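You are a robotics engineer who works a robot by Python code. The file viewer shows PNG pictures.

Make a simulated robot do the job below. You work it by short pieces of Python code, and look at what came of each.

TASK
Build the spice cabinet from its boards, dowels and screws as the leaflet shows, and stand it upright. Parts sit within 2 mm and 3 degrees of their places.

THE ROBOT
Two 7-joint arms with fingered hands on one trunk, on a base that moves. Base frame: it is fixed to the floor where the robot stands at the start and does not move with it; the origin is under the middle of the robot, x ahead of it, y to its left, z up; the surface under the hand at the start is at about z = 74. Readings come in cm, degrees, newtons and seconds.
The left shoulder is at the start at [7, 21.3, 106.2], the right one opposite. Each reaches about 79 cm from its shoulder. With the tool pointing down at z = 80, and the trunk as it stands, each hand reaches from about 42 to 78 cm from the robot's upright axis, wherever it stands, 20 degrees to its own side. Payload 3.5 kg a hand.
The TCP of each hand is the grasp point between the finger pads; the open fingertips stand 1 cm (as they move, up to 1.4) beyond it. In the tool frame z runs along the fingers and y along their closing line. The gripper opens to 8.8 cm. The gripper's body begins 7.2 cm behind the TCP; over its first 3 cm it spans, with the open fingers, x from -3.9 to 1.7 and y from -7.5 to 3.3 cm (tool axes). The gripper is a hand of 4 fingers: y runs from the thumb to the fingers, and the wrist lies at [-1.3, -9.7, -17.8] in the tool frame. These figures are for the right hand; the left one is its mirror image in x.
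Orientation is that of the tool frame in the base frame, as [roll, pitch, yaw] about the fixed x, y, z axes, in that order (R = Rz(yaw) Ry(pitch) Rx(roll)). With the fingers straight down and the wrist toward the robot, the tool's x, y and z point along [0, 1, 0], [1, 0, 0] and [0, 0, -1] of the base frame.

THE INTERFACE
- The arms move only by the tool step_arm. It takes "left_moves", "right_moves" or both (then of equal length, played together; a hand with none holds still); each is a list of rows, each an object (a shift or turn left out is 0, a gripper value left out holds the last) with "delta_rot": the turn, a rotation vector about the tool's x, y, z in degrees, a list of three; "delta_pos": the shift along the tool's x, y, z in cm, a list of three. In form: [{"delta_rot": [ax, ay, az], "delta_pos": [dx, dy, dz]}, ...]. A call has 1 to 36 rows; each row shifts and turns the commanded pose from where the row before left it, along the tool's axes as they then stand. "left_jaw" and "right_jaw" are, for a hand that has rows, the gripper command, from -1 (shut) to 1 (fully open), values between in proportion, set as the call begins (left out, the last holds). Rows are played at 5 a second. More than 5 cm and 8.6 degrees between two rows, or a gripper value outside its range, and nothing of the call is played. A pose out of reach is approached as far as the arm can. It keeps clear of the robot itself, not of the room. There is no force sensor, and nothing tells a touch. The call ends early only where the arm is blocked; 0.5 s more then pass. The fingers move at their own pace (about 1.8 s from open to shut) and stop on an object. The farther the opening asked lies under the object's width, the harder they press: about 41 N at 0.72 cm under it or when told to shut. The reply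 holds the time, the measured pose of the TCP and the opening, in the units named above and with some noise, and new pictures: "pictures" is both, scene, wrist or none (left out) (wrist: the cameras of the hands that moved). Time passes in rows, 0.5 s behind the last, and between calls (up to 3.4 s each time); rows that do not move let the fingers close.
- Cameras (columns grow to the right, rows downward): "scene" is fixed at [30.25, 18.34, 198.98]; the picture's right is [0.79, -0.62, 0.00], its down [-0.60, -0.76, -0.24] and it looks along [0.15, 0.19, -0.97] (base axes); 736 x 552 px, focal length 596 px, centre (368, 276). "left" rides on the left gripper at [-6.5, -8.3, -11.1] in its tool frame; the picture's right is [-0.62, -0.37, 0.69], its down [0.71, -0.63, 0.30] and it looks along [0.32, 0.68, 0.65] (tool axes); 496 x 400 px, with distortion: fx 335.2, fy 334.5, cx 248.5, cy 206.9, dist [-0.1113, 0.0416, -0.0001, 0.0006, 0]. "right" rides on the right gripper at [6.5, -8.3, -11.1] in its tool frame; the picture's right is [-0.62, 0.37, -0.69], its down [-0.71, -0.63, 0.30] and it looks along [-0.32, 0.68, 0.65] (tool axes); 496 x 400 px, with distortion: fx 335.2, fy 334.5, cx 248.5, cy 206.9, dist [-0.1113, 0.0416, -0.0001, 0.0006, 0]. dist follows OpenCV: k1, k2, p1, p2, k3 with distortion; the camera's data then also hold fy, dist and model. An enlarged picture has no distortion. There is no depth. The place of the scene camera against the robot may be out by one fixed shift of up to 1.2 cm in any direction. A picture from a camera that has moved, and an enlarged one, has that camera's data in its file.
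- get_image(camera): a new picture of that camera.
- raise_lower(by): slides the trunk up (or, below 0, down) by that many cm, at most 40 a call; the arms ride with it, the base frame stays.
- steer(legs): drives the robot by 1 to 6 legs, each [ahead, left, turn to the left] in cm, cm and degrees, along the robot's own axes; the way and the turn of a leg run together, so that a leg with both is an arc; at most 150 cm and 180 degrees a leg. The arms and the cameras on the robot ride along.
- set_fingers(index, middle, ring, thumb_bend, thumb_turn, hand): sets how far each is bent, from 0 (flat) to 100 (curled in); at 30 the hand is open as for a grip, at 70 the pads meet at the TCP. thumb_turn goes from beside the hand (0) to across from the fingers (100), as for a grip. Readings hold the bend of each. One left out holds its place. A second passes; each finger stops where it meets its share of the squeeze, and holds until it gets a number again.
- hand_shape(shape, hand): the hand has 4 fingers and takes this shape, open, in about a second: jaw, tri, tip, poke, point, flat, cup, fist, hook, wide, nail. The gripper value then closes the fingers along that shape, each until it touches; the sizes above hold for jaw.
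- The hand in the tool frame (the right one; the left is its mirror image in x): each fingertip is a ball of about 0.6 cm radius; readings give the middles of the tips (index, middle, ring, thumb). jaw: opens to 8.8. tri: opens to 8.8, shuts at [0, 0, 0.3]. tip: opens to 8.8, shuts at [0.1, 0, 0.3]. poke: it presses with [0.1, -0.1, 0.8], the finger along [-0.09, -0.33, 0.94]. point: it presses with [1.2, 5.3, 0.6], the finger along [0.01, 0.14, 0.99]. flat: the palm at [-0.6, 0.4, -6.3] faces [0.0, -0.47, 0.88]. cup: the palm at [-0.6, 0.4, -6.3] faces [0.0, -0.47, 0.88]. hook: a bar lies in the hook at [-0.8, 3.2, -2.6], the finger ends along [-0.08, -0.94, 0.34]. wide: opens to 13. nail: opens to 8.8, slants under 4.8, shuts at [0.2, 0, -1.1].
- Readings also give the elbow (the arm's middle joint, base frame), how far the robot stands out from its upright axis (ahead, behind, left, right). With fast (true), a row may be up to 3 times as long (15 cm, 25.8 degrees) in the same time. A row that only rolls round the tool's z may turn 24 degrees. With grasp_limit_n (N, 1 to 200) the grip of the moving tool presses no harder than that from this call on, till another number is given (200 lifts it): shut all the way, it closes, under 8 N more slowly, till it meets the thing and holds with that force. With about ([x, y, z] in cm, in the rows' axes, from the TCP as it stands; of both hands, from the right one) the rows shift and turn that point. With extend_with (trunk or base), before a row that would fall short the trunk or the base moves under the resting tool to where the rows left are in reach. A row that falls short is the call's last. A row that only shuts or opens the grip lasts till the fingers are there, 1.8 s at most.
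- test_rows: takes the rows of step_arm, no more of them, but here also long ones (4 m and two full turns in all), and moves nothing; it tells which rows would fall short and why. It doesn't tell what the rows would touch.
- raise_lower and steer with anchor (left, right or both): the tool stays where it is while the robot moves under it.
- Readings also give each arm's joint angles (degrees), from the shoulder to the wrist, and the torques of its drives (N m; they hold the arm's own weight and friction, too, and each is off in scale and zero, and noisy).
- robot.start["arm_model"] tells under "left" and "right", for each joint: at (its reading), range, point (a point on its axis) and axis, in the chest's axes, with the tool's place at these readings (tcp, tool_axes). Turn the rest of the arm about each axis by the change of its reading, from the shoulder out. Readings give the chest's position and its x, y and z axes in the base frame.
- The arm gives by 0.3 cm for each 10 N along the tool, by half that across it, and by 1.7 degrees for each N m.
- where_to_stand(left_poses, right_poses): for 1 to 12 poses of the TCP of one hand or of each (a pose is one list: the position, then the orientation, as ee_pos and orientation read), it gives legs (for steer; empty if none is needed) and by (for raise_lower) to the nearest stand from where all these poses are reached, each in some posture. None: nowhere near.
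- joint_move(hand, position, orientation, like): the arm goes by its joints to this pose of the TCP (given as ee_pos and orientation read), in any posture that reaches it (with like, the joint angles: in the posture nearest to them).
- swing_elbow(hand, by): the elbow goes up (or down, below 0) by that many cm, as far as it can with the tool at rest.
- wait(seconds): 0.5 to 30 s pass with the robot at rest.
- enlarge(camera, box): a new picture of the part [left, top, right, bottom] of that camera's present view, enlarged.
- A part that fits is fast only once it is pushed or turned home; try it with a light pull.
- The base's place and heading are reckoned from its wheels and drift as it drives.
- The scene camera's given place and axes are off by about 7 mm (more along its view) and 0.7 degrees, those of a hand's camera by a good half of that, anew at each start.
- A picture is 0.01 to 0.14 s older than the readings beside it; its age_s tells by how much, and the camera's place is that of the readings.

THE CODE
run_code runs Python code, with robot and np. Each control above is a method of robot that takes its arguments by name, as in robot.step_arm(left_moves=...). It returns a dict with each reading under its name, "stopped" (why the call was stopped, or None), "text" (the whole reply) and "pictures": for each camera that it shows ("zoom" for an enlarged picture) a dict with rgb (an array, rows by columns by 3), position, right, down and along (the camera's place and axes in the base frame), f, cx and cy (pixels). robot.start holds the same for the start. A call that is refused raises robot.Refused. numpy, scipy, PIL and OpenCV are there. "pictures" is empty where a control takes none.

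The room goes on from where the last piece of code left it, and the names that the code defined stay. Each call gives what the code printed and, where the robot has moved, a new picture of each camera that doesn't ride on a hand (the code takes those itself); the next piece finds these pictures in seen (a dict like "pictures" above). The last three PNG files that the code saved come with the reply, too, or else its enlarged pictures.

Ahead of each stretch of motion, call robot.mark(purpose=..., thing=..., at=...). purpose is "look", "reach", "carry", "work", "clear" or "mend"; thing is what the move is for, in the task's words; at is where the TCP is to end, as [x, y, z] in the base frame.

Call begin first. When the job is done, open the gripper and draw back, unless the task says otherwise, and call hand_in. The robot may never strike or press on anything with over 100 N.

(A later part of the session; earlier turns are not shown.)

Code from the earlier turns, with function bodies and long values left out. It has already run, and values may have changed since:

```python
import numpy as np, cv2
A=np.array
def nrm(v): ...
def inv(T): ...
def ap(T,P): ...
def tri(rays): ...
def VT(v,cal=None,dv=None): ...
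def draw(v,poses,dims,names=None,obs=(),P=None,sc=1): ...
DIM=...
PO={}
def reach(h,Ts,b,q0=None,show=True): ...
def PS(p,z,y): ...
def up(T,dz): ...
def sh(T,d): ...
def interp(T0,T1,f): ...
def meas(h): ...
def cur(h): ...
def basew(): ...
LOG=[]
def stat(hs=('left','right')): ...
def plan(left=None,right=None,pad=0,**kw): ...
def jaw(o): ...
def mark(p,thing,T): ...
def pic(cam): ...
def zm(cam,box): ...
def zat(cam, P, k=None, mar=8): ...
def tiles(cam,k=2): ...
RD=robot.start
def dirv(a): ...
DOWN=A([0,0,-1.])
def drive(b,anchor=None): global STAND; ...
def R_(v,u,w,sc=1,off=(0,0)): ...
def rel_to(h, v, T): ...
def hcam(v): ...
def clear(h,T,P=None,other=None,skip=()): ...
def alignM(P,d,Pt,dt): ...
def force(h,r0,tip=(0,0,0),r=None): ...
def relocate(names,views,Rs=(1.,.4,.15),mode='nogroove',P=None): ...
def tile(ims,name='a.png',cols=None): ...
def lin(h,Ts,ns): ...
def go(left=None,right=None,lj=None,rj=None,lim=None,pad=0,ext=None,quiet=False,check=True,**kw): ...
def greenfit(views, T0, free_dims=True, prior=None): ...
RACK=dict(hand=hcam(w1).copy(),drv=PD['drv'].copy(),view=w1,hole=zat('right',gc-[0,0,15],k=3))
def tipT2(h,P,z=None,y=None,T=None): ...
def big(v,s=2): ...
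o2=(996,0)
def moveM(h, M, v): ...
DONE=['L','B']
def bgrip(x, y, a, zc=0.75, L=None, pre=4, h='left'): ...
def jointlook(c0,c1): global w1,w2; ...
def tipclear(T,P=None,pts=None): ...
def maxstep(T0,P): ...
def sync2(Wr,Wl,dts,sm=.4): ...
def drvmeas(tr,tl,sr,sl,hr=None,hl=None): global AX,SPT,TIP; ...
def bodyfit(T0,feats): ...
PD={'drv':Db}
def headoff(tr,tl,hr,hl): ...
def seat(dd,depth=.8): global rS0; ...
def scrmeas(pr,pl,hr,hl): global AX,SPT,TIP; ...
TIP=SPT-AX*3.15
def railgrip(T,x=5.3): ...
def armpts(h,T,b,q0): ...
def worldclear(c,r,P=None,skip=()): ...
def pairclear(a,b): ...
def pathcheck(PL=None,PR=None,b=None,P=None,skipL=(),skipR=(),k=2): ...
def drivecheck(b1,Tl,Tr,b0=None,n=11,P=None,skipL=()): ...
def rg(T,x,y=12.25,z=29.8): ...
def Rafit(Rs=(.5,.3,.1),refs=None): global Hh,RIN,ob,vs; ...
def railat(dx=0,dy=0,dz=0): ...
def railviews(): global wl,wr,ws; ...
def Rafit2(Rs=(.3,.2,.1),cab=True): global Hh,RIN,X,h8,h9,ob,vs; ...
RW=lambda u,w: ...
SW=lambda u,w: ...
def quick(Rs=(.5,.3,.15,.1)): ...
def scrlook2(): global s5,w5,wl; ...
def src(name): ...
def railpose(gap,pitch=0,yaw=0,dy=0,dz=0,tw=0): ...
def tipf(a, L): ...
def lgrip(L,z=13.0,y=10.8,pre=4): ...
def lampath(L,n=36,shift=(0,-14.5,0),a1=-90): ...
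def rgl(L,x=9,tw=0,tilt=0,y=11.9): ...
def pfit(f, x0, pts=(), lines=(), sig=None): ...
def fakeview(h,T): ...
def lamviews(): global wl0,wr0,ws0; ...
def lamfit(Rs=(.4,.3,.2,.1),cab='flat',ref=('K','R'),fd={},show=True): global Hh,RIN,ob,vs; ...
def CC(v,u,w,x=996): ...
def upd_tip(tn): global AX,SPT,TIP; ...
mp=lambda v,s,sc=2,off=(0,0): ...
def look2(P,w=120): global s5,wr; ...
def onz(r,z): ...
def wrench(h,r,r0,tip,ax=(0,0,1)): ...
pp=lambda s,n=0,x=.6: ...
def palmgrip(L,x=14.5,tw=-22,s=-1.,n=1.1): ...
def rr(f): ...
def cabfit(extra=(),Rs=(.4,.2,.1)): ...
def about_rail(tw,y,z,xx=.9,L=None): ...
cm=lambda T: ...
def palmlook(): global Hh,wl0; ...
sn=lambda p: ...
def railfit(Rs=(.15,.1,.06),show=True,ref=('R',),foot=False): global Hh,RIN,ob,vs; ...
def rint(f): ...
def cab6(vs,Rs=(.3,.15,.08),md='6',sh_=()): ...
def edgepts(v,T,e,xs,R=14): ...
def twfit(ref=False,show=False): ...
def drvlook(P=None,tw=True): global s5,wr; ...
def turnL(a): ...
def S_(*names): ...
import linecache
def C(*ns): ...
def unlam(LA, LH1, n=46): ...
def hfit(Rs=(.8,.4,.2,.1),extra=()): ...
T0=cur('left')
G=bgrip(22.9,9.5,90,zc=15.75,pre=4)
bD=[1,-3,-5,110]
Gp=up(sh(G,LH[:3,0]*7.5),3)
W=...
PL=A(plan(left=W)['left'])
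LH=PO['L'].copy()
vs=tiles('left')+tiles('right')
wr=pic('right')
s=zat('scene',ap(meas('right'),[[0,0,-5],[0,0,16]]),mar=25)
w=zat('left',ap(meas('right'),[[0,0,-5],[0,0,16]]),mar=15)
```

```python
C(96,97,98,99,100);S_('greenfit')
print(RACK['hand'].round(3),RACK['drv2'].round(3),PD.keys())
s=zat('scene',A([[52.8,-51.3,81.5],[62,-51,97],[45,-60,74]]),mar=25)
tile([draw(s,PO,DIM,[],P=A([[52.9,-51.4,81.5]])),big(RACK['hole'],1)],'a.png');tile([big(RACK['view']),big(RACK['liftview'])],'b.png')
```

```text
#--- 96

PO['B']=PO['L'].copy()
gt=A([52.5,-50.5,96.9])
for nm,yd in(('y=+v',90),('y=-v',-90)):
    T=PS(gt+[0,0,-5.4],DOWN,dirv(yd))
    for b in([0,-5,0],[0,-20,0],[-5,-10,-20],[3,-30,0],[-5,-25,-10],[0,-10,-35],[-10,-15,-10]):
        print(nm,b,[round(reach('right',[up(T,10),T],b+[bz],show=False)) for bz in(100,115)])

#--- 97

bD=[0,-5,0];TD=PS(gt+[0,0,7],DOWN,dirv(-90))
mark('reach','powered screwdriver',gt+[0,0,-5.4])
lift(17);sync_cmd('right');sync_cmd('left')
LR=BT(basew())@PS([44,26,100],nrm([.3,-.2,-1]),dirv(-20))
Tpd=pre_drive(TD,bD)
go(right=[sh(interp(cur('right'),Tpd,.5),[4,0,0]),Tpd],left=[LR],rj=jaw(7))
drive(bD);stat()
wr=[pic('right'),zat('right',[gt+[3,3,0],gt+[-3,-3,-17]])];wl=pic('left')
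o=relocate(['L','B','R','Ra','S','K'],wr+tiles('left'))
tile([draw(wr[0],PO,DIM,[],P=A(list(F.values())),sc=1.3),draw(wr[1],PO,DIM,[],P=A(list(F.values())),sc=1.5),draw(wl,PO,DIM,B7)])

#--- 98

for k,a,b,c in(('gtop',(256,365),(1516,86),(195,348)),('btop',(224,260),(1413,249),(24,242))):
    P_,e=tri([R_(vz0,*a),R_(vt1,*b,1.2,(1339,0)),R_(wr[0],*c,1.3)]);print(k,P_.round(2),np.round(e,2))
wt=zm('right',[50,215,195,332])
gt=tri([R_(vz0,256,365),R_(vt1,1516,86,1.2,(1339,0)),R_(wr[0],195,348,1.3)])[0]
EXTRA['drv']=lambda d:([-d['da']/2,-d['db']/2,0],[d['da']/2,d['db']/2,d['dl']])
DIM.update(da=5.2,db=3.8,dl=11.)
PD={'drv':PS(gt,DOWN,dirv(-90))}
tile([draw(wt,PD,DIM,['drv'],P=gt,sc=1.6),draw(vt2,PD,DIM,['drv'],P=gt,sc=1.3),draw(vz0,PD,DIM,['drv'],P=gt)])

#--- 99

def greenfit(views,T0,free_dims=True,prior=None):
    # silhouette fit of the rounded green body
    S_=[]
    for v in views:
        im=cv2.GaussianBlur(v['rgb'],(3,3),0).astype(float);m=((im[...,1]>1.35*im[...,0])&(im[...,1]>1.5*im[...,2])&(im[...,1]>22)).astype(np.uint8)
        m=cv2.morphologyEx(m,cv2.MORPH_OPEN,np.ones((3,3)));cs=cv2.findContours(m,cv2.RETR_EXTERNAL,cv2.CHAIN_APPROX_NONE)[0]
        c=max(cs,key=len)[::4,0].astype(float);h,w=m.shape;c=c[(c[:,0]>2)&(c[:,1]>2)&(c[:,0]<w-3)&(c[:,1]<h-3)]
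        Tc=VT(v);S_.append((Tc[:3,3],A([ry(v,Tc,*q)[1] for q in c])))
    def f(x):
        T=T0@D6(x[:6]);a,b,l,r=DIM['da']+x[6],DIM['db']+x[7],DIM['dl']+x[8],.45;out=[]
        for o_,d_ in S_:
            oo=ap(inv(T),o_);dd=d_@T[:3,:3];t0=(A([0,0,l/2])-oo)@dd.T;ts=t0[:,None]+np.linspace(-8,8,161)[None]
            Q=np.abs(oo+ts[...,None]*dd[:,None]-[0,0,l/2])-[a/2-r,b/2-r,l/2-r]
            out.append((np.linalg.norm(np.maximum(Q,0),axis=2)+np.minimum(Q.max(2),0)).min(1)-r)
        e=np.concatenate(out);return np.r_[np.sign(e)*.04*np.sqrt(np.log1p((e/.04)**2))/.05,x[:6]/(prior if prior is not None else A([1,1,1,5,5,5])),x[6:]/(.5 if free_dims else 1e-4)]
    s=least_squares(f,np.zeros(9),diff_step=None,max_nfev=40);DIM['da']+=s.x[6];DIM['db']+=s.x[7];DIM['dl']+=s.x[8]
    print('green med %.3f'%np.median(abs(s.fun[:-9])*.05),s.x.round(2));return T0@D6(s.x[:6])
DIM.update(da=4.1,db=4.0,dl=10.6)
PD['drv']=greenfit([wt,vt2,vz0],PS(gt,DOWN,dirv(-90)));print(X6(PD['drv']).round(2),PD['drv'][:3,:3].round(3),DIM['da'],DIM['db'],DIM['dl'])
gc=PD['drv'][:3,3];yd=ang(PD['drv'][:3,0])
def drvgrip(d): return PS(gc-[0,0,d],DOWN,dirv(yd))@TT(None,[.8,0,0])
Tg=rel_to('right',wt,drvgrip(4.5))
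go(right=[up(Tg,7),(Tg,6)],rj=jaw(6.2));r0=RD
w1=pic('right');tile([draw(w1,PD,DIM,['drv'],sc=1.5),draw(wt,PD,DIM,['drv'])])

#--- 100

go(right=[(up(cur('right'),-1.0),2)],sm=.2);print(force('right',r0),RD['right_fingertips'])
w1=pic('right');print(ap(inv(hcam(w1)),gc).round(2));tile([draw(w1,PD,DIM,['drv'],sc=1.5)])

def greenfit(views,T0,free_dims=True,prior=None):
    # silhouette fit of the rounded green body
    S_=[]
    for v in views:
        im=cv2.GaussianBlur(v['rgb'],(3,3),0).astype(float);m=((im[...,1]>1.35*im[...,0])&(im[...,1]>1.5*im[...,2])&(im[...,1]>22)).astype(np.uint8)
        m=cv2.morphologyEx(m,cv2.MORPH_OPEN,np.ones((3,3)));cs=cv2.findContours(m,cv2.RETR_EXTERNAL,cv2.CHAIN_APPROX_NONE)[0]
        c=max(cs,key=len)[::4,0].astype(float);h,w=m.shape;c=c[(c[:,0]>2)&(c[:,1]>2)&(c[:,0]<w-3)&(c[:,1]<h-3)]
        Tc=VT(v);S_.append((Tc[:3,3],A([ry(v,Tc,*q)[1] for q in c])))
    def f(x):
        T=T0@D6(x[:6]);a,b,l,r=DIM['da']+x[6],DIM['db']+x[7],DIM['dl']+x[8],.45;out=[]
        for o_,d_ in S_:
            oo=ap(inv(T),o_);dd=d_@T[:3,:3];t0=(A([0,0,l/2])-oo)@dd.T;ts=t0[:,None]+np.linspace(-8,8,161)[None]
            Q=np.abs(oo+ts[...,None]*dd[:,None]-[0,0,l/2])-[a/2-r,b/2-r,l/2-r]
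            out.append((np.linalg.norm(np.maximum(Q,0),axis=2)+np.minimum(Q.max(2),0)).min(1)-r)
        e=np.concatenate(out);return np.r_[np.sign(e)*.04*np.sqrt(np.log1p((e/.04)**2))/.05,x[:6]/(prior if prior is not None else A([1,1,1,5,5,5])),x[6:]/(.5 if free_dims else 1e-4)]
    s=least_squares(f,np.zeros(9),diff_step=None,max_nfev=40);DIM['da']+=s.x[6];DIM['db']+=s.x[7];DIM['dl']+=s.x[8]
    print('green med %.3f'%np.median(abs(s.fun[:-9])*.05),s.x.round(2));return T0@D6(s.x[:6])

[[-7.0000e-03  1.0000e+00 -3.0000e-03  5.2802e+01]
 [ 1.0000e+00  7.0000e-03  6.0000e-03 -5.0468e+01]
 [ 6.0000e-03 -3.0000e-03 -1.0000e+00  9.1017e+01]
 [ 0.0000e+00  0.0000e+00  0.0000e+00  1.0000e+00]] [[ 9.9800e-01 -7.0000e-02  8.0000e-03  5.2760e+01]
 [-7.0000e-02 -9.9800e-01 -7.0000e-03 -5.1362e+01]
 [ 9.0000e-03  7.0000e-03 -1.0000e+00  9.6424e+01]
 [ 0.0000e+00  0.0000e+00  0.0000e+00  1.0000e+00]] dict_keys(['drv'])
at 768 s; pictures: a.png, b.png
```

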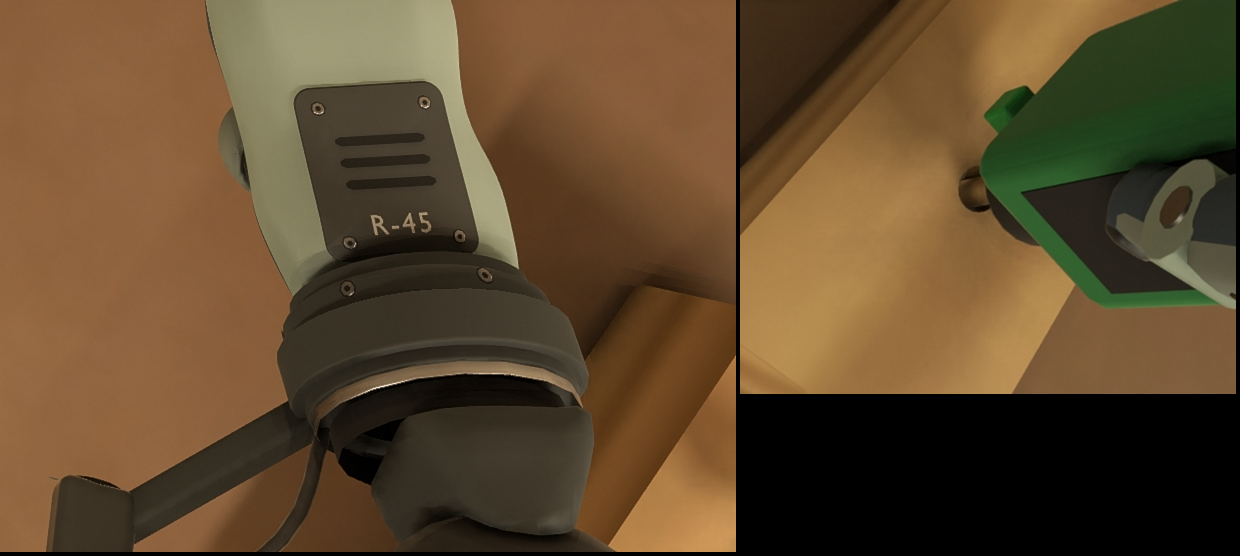

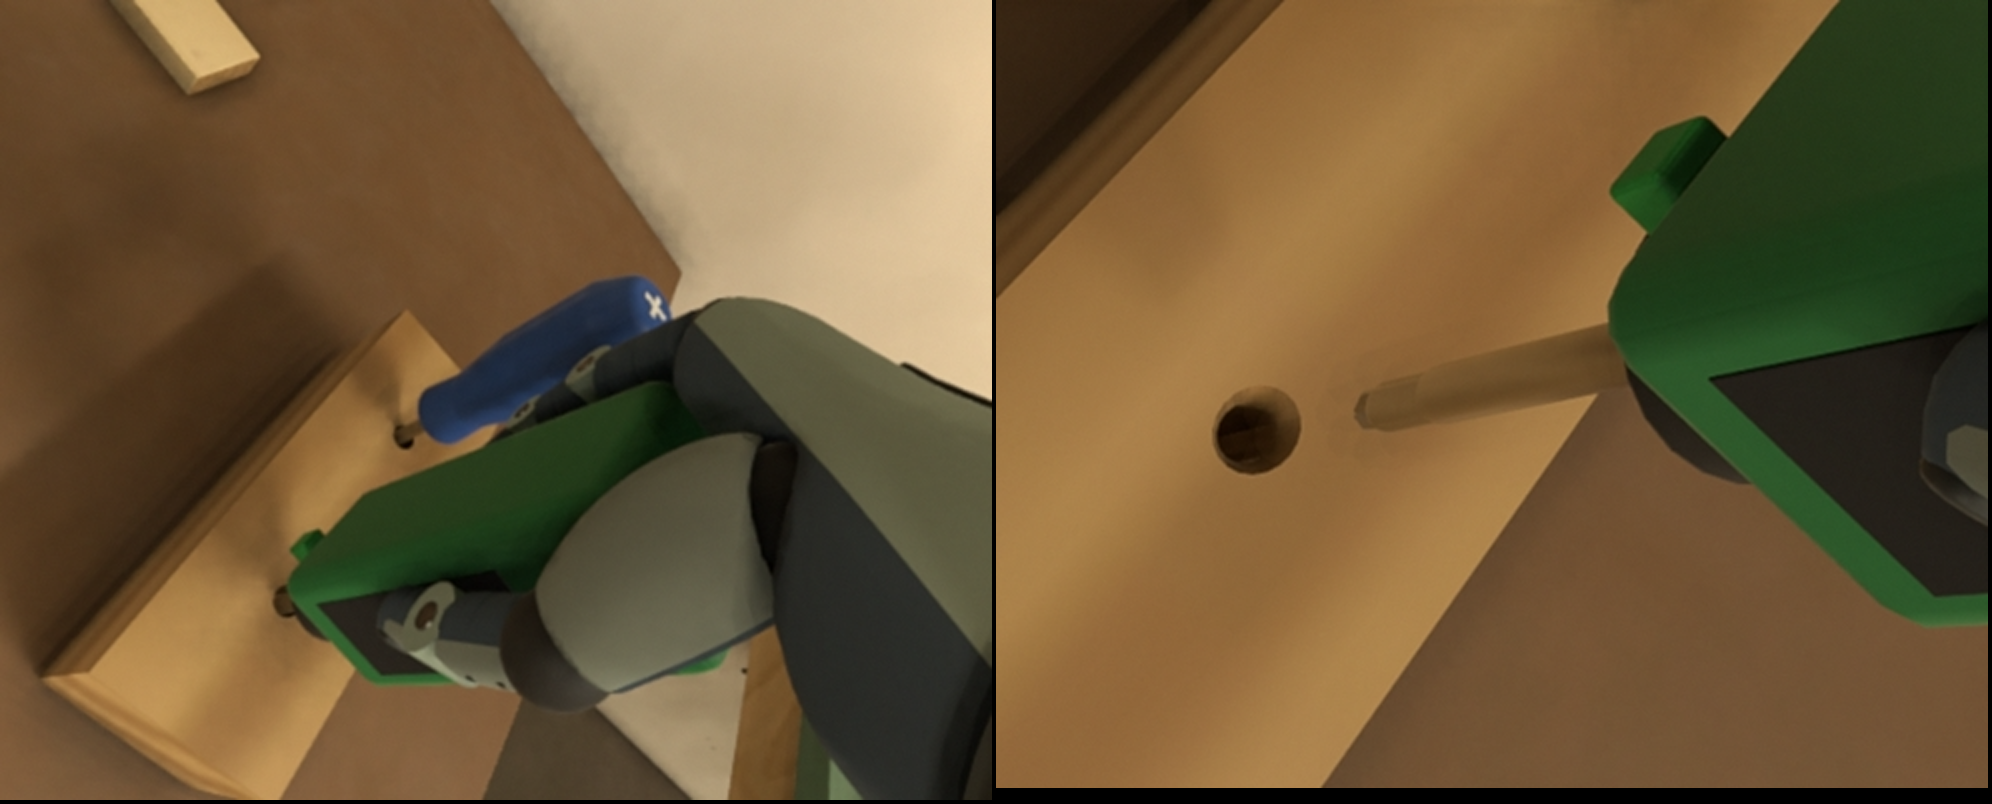

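```python
Hm=meas('right')
tipg=ap(Hm,[-3.5,-.3,16.2])
wr=zat('right',ap(Hm,[[-3.5,-.3,16.2],[-2.5,-.3,9]]),k=4);s5=zat('scene',ap(Hm,[-3,-.3,12]),k=6);wl=zat('left',ap(Hm,[[-3.5,-.3,16.2],[-2.5,-.3,5]]),k=5)
tile([big(wr),big(wl)],'a.png');tile([big(s5)],'b.png');print(o2)
```

```text
(996, 0)
at 768 s; pictures: a.png, b.png
```

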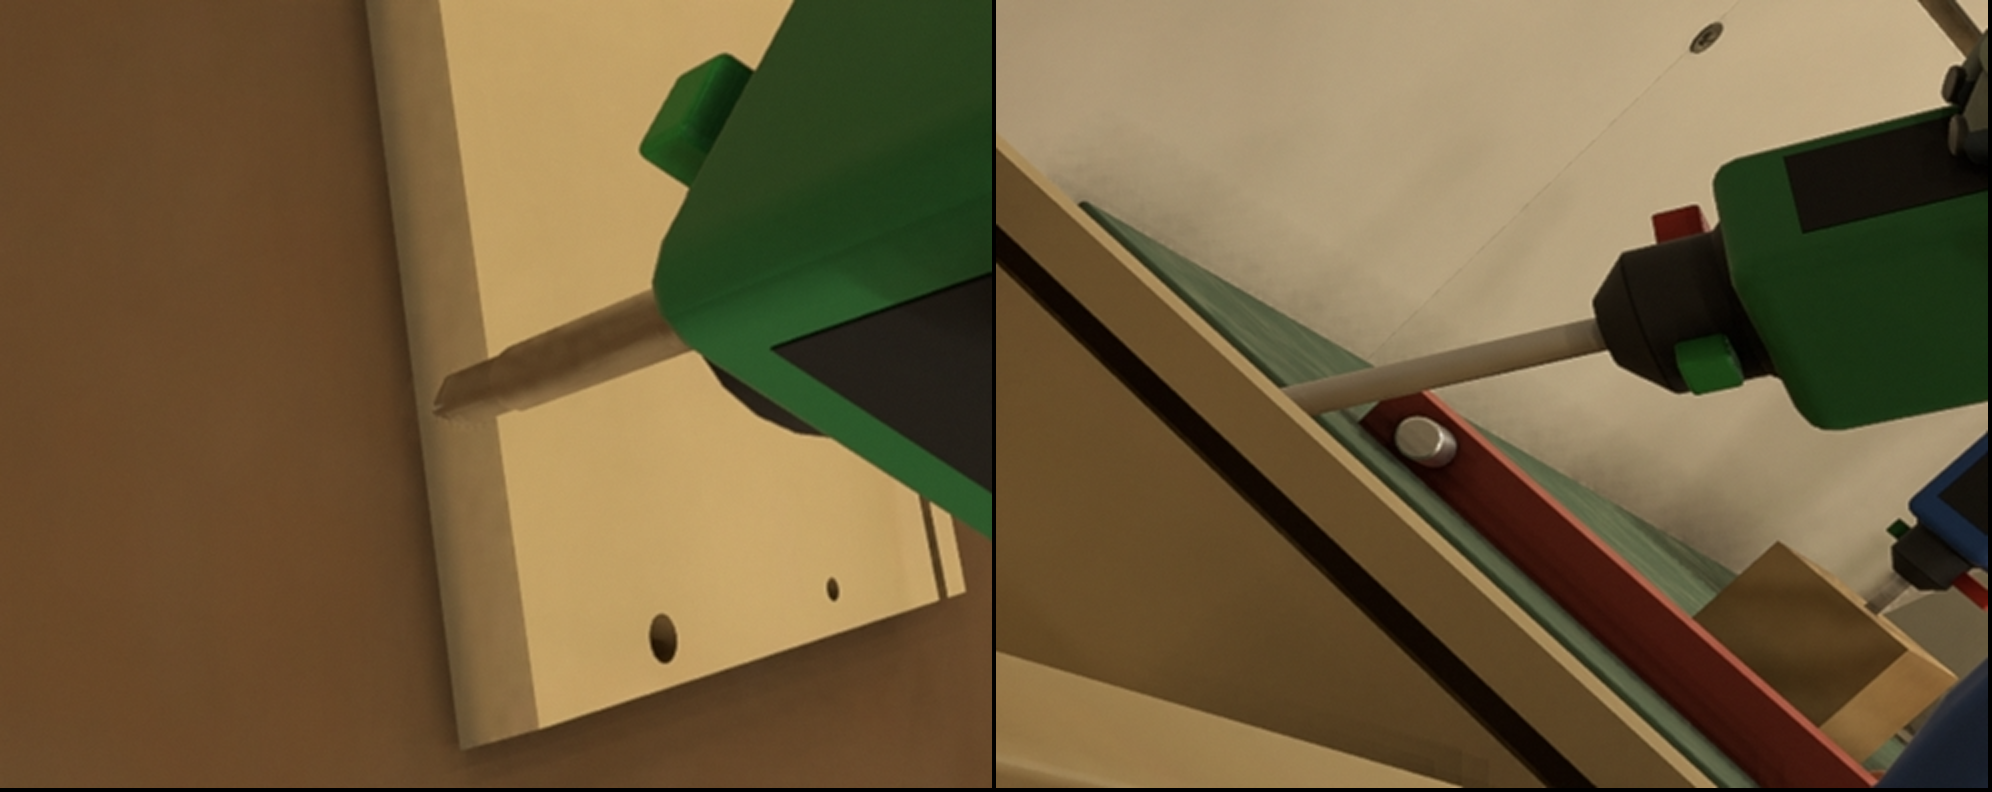

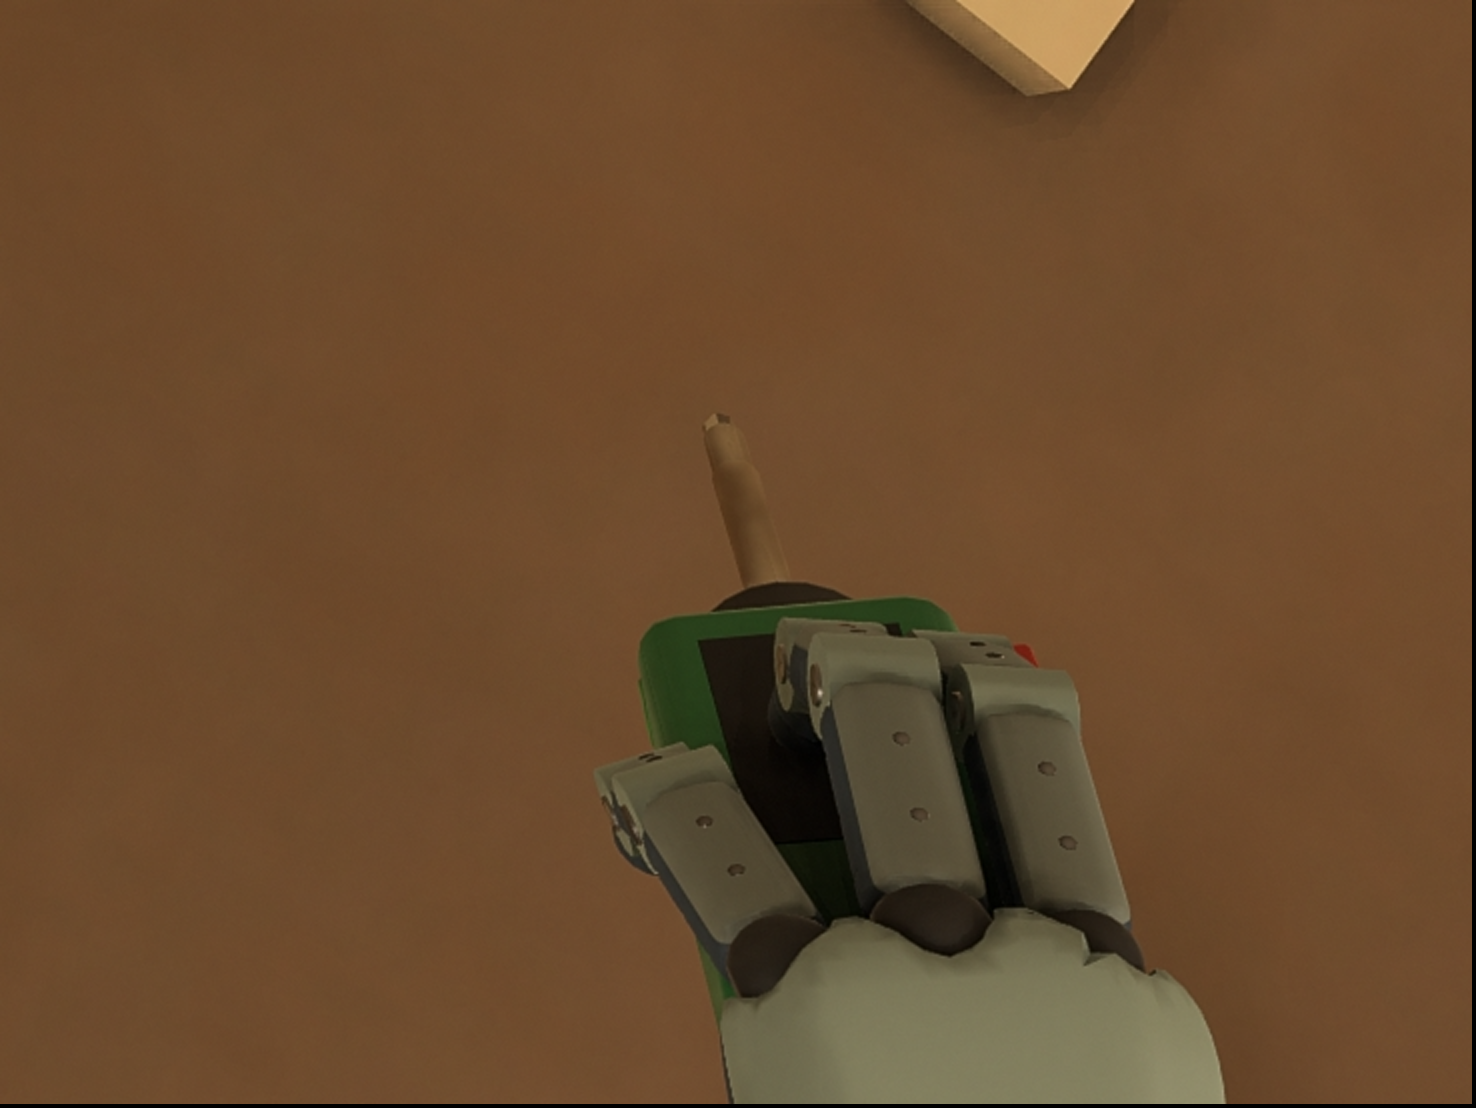

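```python
def midpl(R,s):
    a=nrm(np.cross(R(s[0])[1],R(s[1])[1]));b=nrm(np.cross(R(s[2])[1],R(s[3])[1]));return nrm(a+b)
RR=lambda p:R_(wr,*p,2);RL=lambda p:R_(wl,*p,2,o2);RSc=lambda p:R_(s5,*p,2)
N=A([midpl(RR,[(510,348),(650,290),(520,410),(690,350)]),midpl(RL,[(1290,385),(1590,318),(1320,415),(1600,349)]),midpl(RSc,[(716,490),(745,583),(760,480),(789,577)])])
d=np.linalg.svd(N)[2][-1];H=hcam(wr);d*=np.sign(d@H[:3,2]);print('resid deg',np.degrees(N@d).round(2))
Pt,e=tri([RR((434,411)),RSc((715,415))]);print(Pt,e,'left plane off',(Pt-VT(wl)[:3,3])@N[1])
print('TIP',ap(inv(H),Pt).round(2),'AX',(H[:3,:3].T@d).round(3))
D0=PS(Pt-d*21.8,d,np.cross(d,H[:3,1]))
Dg=greenfit([pic('right'),wl,s5],D0,False,prior=A([.5,.5,.5,2,2,15]));Dh=inv(H)@Dg;print(Dh.round(3),ap(Dh,[0,0,21.8]))
D1=inv(RACK['hand'])@RACK['drv2'];print(D1.round(3))
print('rack hole',onz(R_(RACK['liftview'],1257,430,2,o2),81.5),tri([R_(RACK['liftview'],1257,430,2,o2),(RACK['drv2'][:3,3],RACK['drv2'][:3,2])]))
tile([big(draw(pic('right'),{'drv':Dg},DIM,['drv'])),big(draw(wl,{'drv':Dg},DIM,['drv']))],'a.png')
```

```text
resid deg [ 0.01 -0.01  0.01]
[ 70.14983503 -23.55867272  82.95063792] [0.014569414047702036, 0.014569414047717114] left plane off -0.038992535208377054
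TIP [-3.84  0.3  16.12] AX [-0.142  0.005  0.99 ]
green med 0.051 [-0.2  -0.24 -0.29 -1.65  0.7  -2.84  0.   -0.   -0.  ]
[[ 0.051 -0.984 -0.171 -0.461]
 [ 0.999  0.049  0.018 -0.006]
 [-0.009 -0.171  0.985 -5.716]
 [ 0.     0.     0.     1.   ]] [-4.17839208  0.38296201 15.7614469 ]
[[-0.077 -0.997 -0.014 -0.859]
 [ 0.997 -0.077  0.011 -0.062]
 [-0.012 -0.013  1.    -5.412]
 [ 0.     0.     0.     1.   ]]
rack hole [ 52.69933626 -50.99997276  81.5       ] (array([ 52.97397405, -51.38694088,  80.24134954]), [0.11845464856043988, 0.11845464856042316])
at 768 s; pictures: a.png
```

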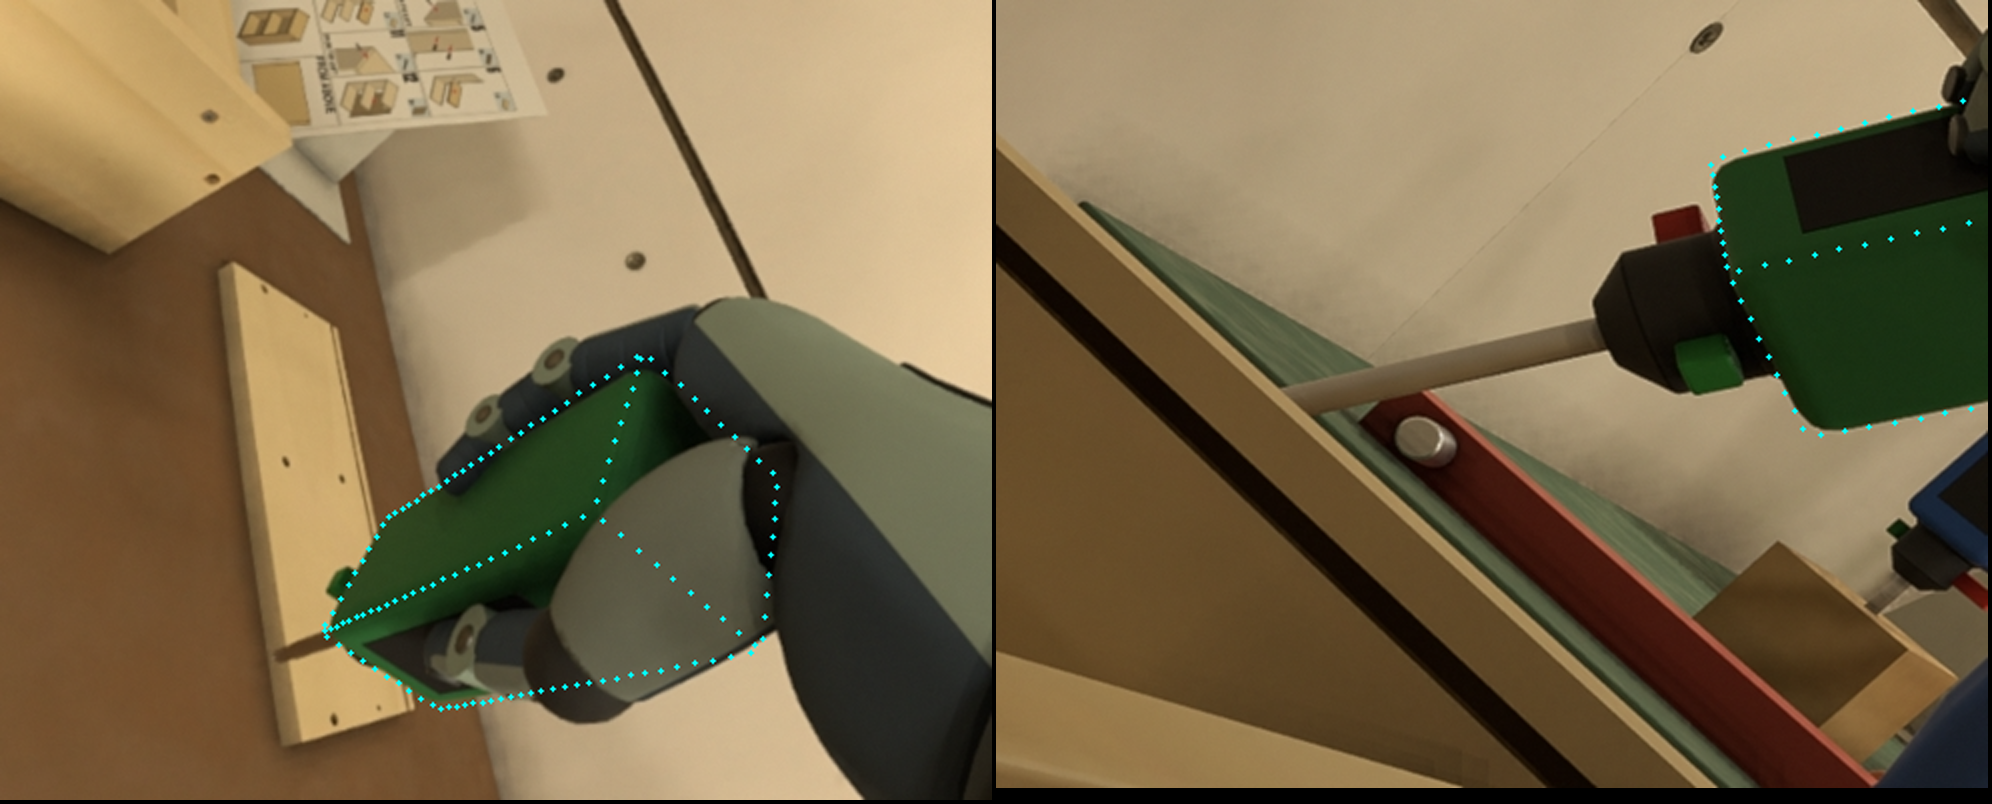

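```python
TIP=ap(inv(H),Pt);AX=H[:3,:3].T@d;SPT=TIP+AX*3.15
RH=A([52.9,-51.3,81.])
T1=tipT2('right',RH+[0,11,7],DOWN,dirv(5));T2=tipT2('right',RH+[0,0,4],DOWN,dirv(-3));T0=cur('right')
G=bgrip(22.9,9.5,90,zc=15.75,pre=4);Gc=rel_to('left',vs[0],G);Gp=sh(Gc,PO['L'][:3,0]*5.5)
PR=A(plan(right=[up(interp(T0,T1,.5),2),T1,(up(T2,1.5),12),(T2,5)])['right'])
print(reach('right',[T1,T2,up(T2,-11)],basew(),RD['right_joint angles']));print([ap(T,TIP).round(0).tolist() for T in PR[::3]])
mark('mend','powered screwdriver (slipped in the grip) back into its rack',up(T2,-10.3))
go(right=PR)
wr=zat('right',[RH,RH+[0,0,6]],k=4);tile([big(draw(wr,PO,DIM,[],P=A([RH,ap(hcam(wr),TIP)]))),big(pic('right'))],'a.png');print(RD['right_fingertips'])
```

```text
q [139.  58.  58.  93.  62. -16. -57.] err 0.0 mar 22 elb [ 18. -50. 122.] wr [ 43. -43. 122.]
 q [137.  63.  53.  79.  61. -17. -69.] err 0.0 mar 23 elb [ 16. -51. 120.] wr [ 43. -53. 119.]
 q [120.  70.  57.  85.  48.  -8. -70.] err 0.0 mar 36 elb [ 16. -53. 115.] wr [ 43. -53. 108.]
22.169770441447294
[[69.0, -25.0, 83.0], [63.0, -31.0, 86.0], [56.0, -38.0, 87.0], [53.0, -44.0, 87.0], [53.0, -50.0, 86.0], [53.0, -51.0, 85.0]]
right t 772 p [ 53.92 -49.04 101.71] dp [1.17 0.74 0.21] dr [0.02 0.01 0.77] open 2.41 q [134, 62, 57, 78, 62, -16, -70] elb [ 17. -51. 120.]
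[[0.69, 1.17, 0.11], [-1.15, 2.5, 0.32], [-2.49, 2.59, -0.03], [-1.09, -2.34, 0.08]]
at 772 s; pictures: scene, a.png
```

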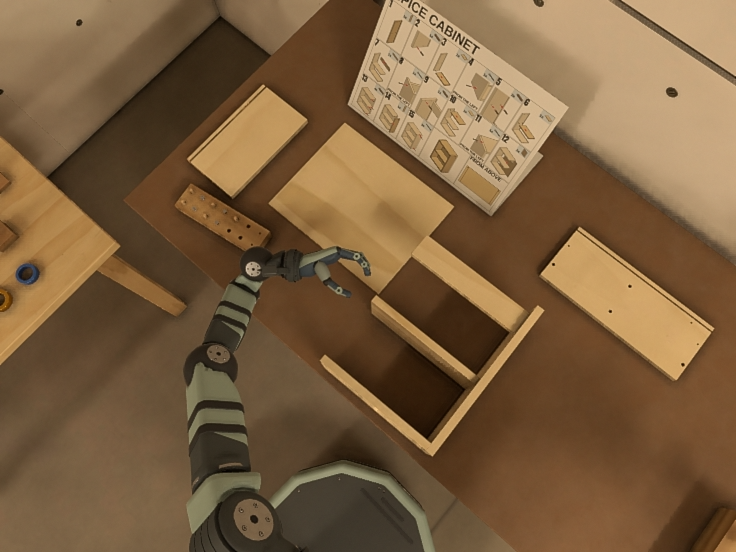

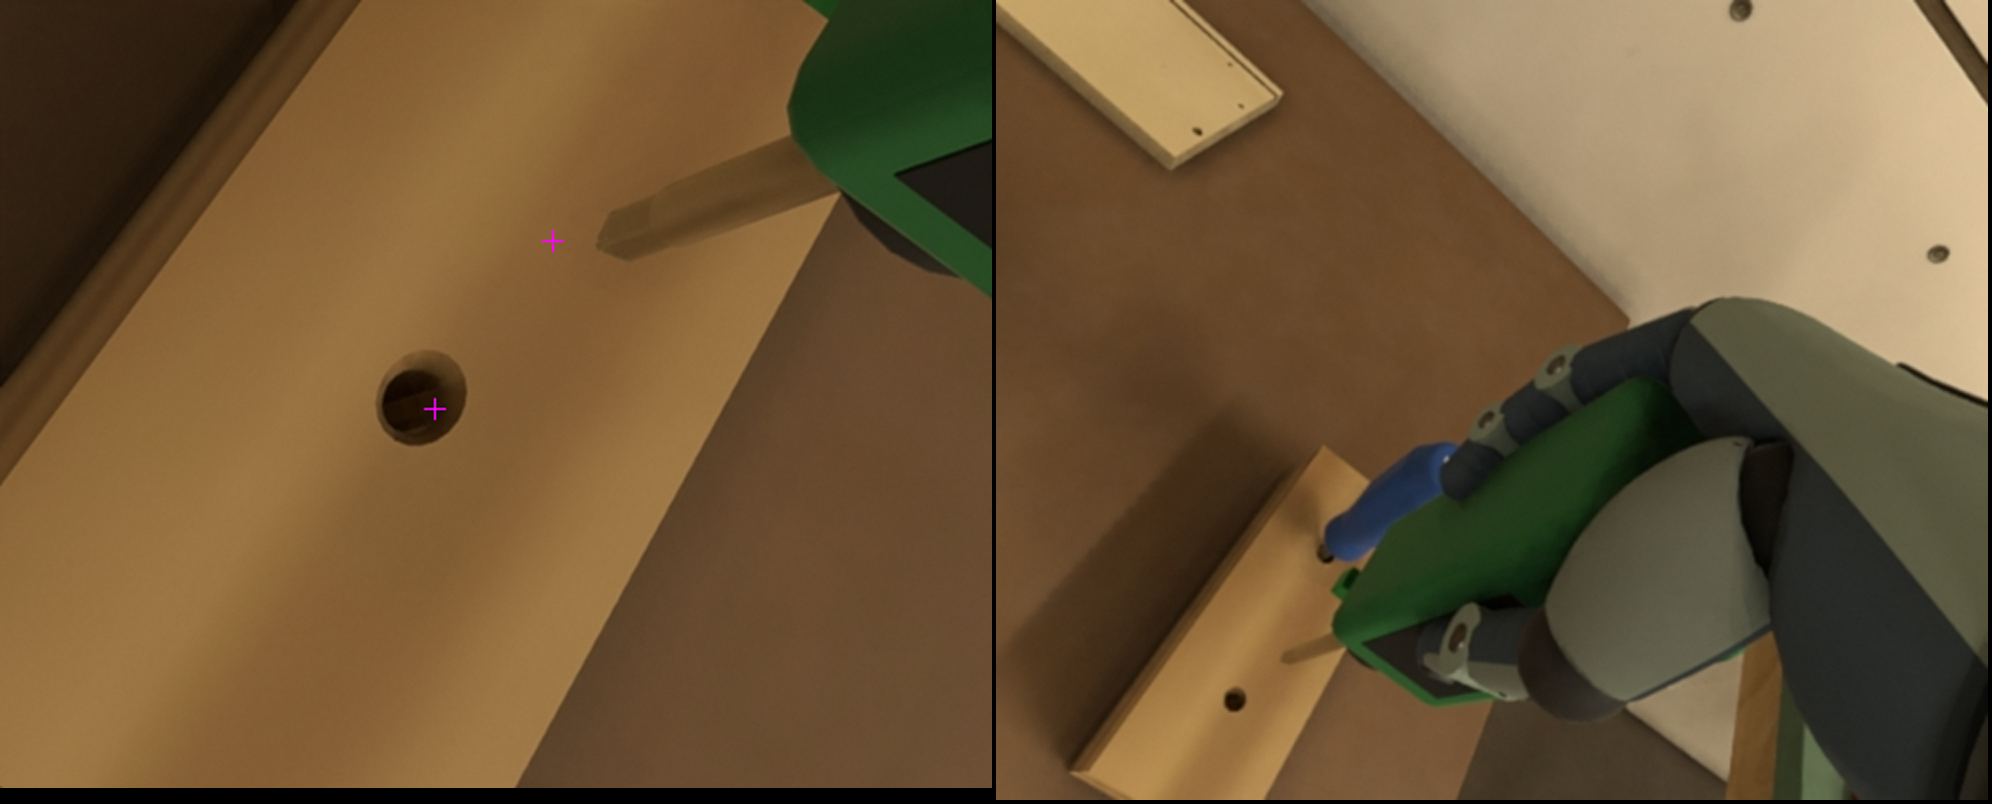

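```python
def tip_on_ray(r,H,c=A([-1.5,0.1,0])):
    o_,d_=ap(inv(H),r[0]),H[:3,:3].T@r[1];R0=np.linalg.norm(TIP-c);w=o_-c;b_=w@d_;t=-b_+np.sqrt(b_*b_-w@w+R0*R0);return o_+d_*t
def set_tip(tn,c=A([-1.5,0.1,0])):
    global TIP,AX,SPT
    M=alignM(np.zeros(3),nrm(TIP-c),np.zeros(3),nrm(tn-c));AX=M[:3,:3]@AX;TIP=A(tn);SPT=TIP+AX*3.15;print('TIP',TIP.round(2),'AX',AX.round(3))
H=hcam(wr);set_tip(tip_on_ray(R_(wr,597,245,2),H))
rh=R_(wr,421,397,2);rl=R_(RACK['liftview'],1257,430,2,o2)
print(tri([rh,rl]),[onz(rh,z).round(2) for z in(80,80.5,81,81.5)],[onz(rl,z).round(2) for z in(80,80.5,81,81.5)])
S_('sync_cmd')
w1=zm('right',[20,300,120,380]);w2=zm('right',[110,205,210,285]);full=pic('right');tile([big(full),big(RACK['view'])],'a.png')
```

```text
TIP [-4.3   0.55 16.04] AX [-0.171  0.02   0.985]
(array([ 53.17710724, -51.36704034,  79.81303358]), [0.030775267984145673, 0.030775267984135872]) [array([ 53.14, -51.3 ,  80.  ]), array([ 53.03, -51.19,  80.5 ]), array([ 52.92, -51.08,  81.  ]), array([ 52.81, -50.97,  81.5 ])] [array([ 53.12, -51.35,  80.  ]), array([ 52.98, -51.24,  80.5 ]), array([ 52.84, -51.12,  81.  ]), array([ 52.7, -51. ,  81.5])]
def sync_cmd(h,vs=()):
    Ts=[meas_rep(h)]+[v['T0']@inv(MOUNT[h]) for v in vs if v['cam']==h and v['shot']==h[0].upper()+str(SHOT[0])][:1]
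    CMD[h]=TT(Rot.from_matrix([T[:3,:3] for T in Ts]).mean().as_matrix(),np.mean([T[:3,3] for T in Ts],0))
at 772 s; pictures: a.png
```

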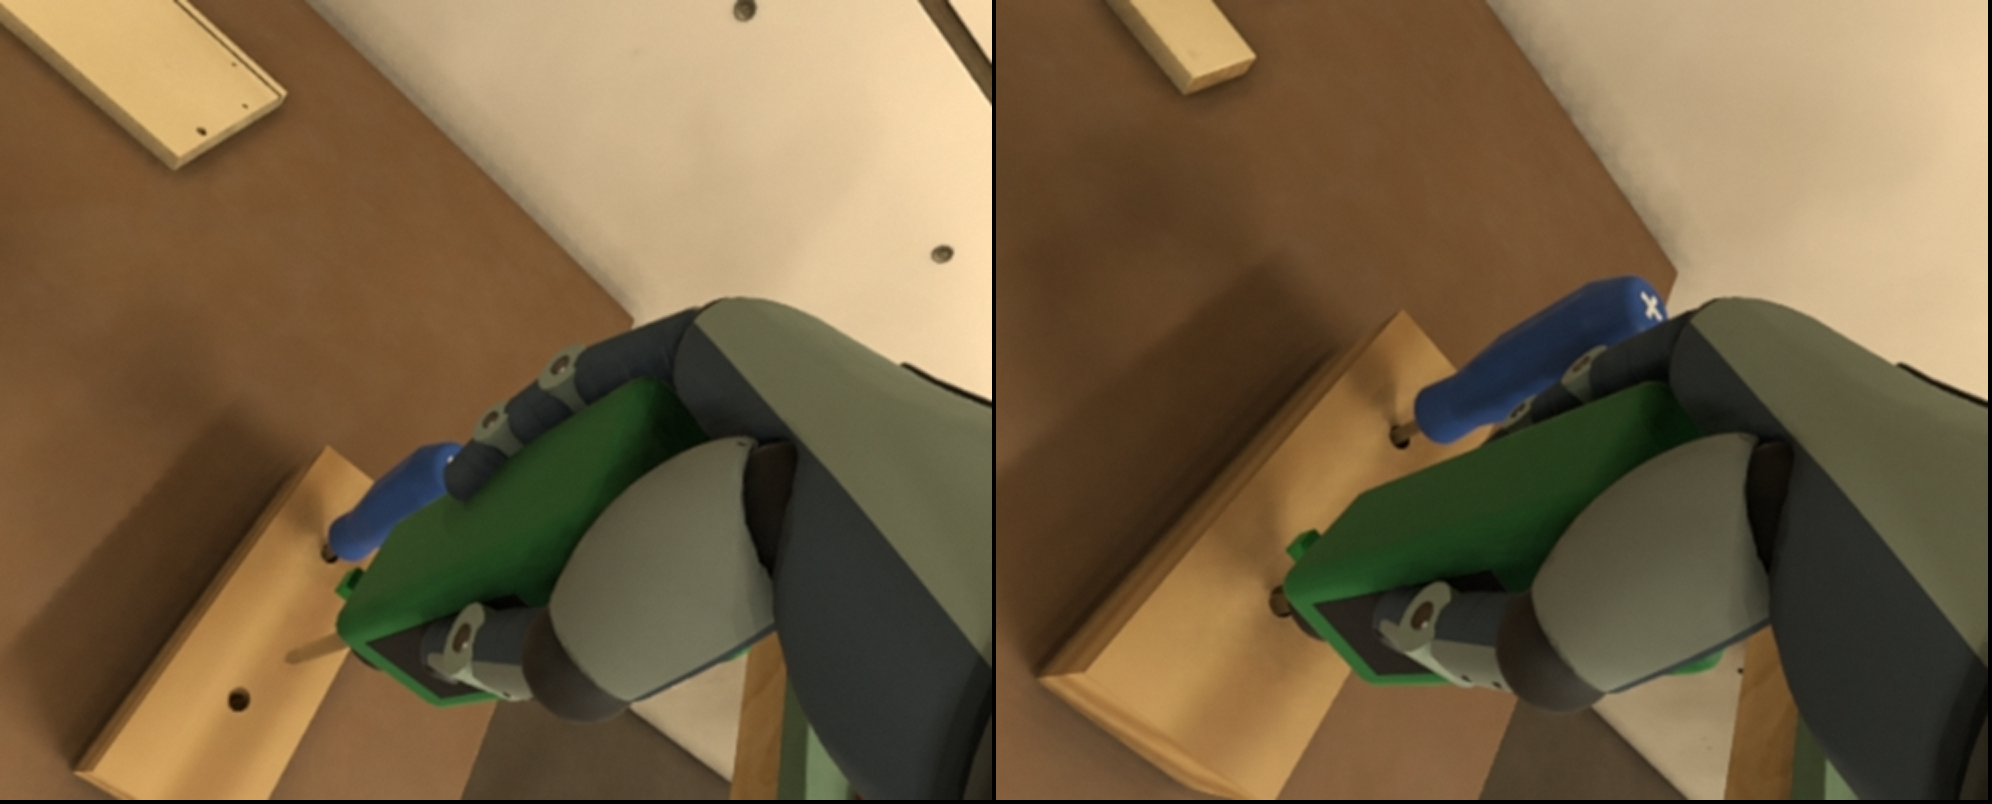

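```python
for a,b_ in(((331,553),(1401,436)),((76,771),(1042,678)),((328,447),(1402,312))): print(tri([R_(full,*a,2),R_(RACK['view'],*b_,2,o2)]))
print(tri([rh,rl,R_(RACK['hole'],236,188)]))
```

```text
(array([ 61.3208954 , -51.1065482 ,  81.29364496]), [0.04131847892124715, 0.041318478921256584])
(array([ 47.66786919, -47.66422203,  75.57634914]), [0.06375274560785703, 0.06375274560786472])
(array([ 66.58558557, -47.76570878,  80.93302583]), [0.05753389582969896, 0.057533895829703884])
(array([ 52.85882803, -51.09032632,  81.08914405]), [0.05535464625419484, 0.04415400424576028, 0.02524866297550178])
at 772 s; pictures: none, as the robot has not moved
```

```python
RH=onz(rh,81.1);print(RH)
T1=moveM('right',alignM(ap(H,TIP),H[:3,:3]@AX,RH+[0,0,.6],DOWN),wr)
go(right=lin('right',[up(T1,1.5),T1],[4,3]))
wr=zat('right',[RH,RH+[0,0,3]],k=5);H=hcam(wr);tile([big(draw(wr,PO,DIM,[],P=A([RH,ap(H,TIP),ap(H,TIP)-[0,0,.6]])))],'a.png');print(RD['right_fingertips'],ap(H,TIP)-RH)
```

```text
[ 52.90150506 -51.05569391  81.1       ]
right t 773 p [ 52.77 -49.69  98.44] dp [1.18 0.58 0.28] dr [-0.13  0.02  0.82] open 2.34 q [132, 66, 55, 81, 59, -15, -70] elb [ 16. -52. 118.]
[[0.76, 1.27, 0.24], [-1.15, 2.5, 0.32], [-2.49, 2.59, -0.03], [-0.88, -2.3, 0.14]] [ 0.03917803 -0.4014471   0.77863994]
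at 773 s; pictures: scene, a.png
```

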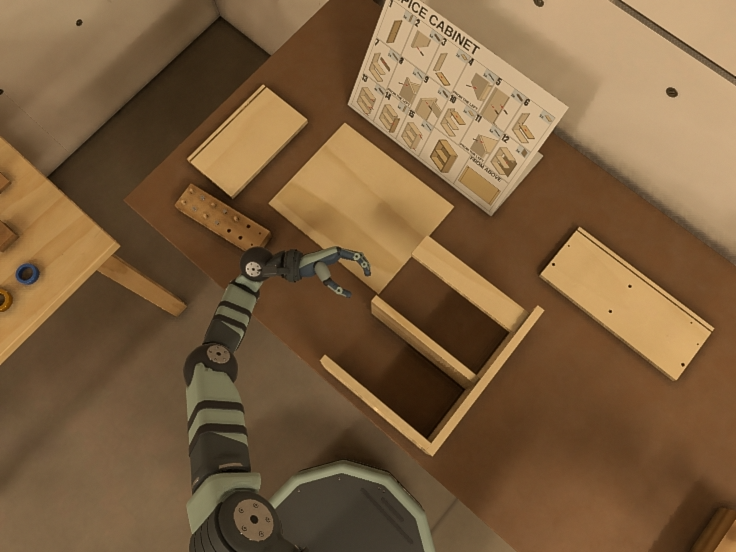

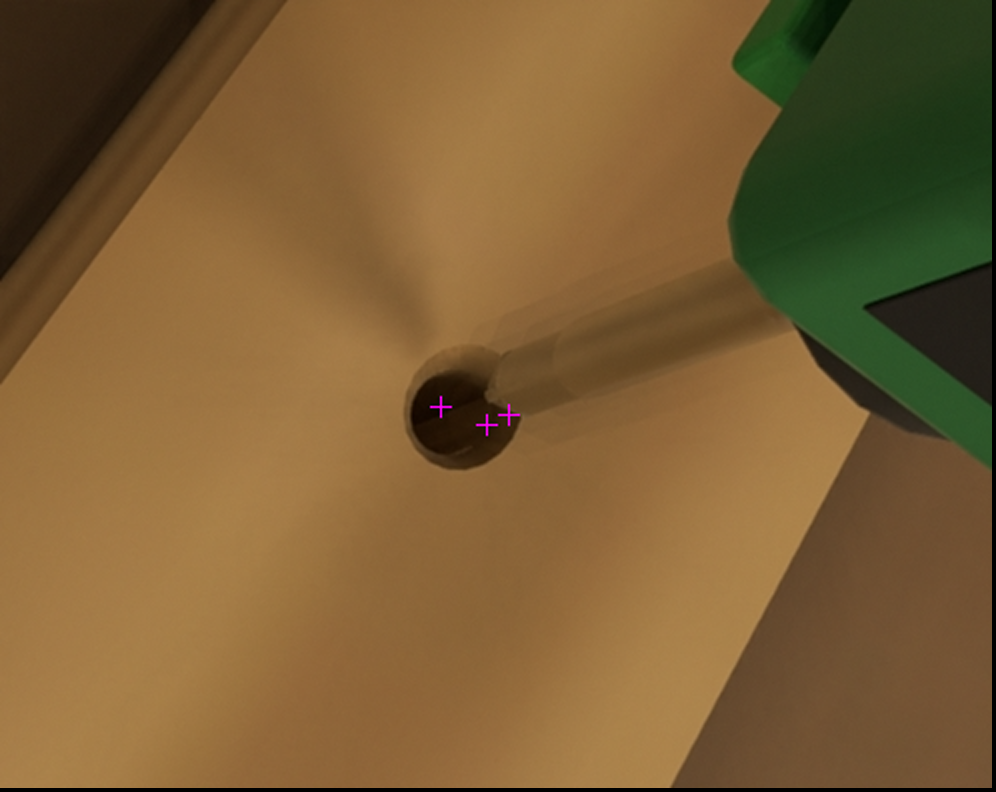

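```python
set_tip(tip_on_ray(R_(wr,487,398,2),H))
T0=cur('right');r0=RD
go(right=lin('right',[up(T0,-2),up(T0,-6.6)],[4,6]));print(force('right',r0),RD['right_fingertips'])
wr=zat('right',[RH,RH+[0,0,3]],k=4);full=pic('right');tile([big(wr),big(full)],'a.png')
```

```text
TIP [-4.06  0.56 16.08] AX [-0.156  0.02   0.988]
right t 776 p [ 52.81 -49.74  91.81] dp [1.21 0.53 0.25] dr [-0.12  0.12  0.83] open 2.34 q [125, 69, 53, 84, 49, -12, -69] elb [ 16. -53. 116.]
[-0.  -0.4 -0. ] [[0.76, 1.27, 0.24], [-1.15, 2.5, 0.32], [-2.49, 2.59, -0.03], [-0.88, -2.3, 0.14]]
at 776 s; pictures: scene, a.png
```

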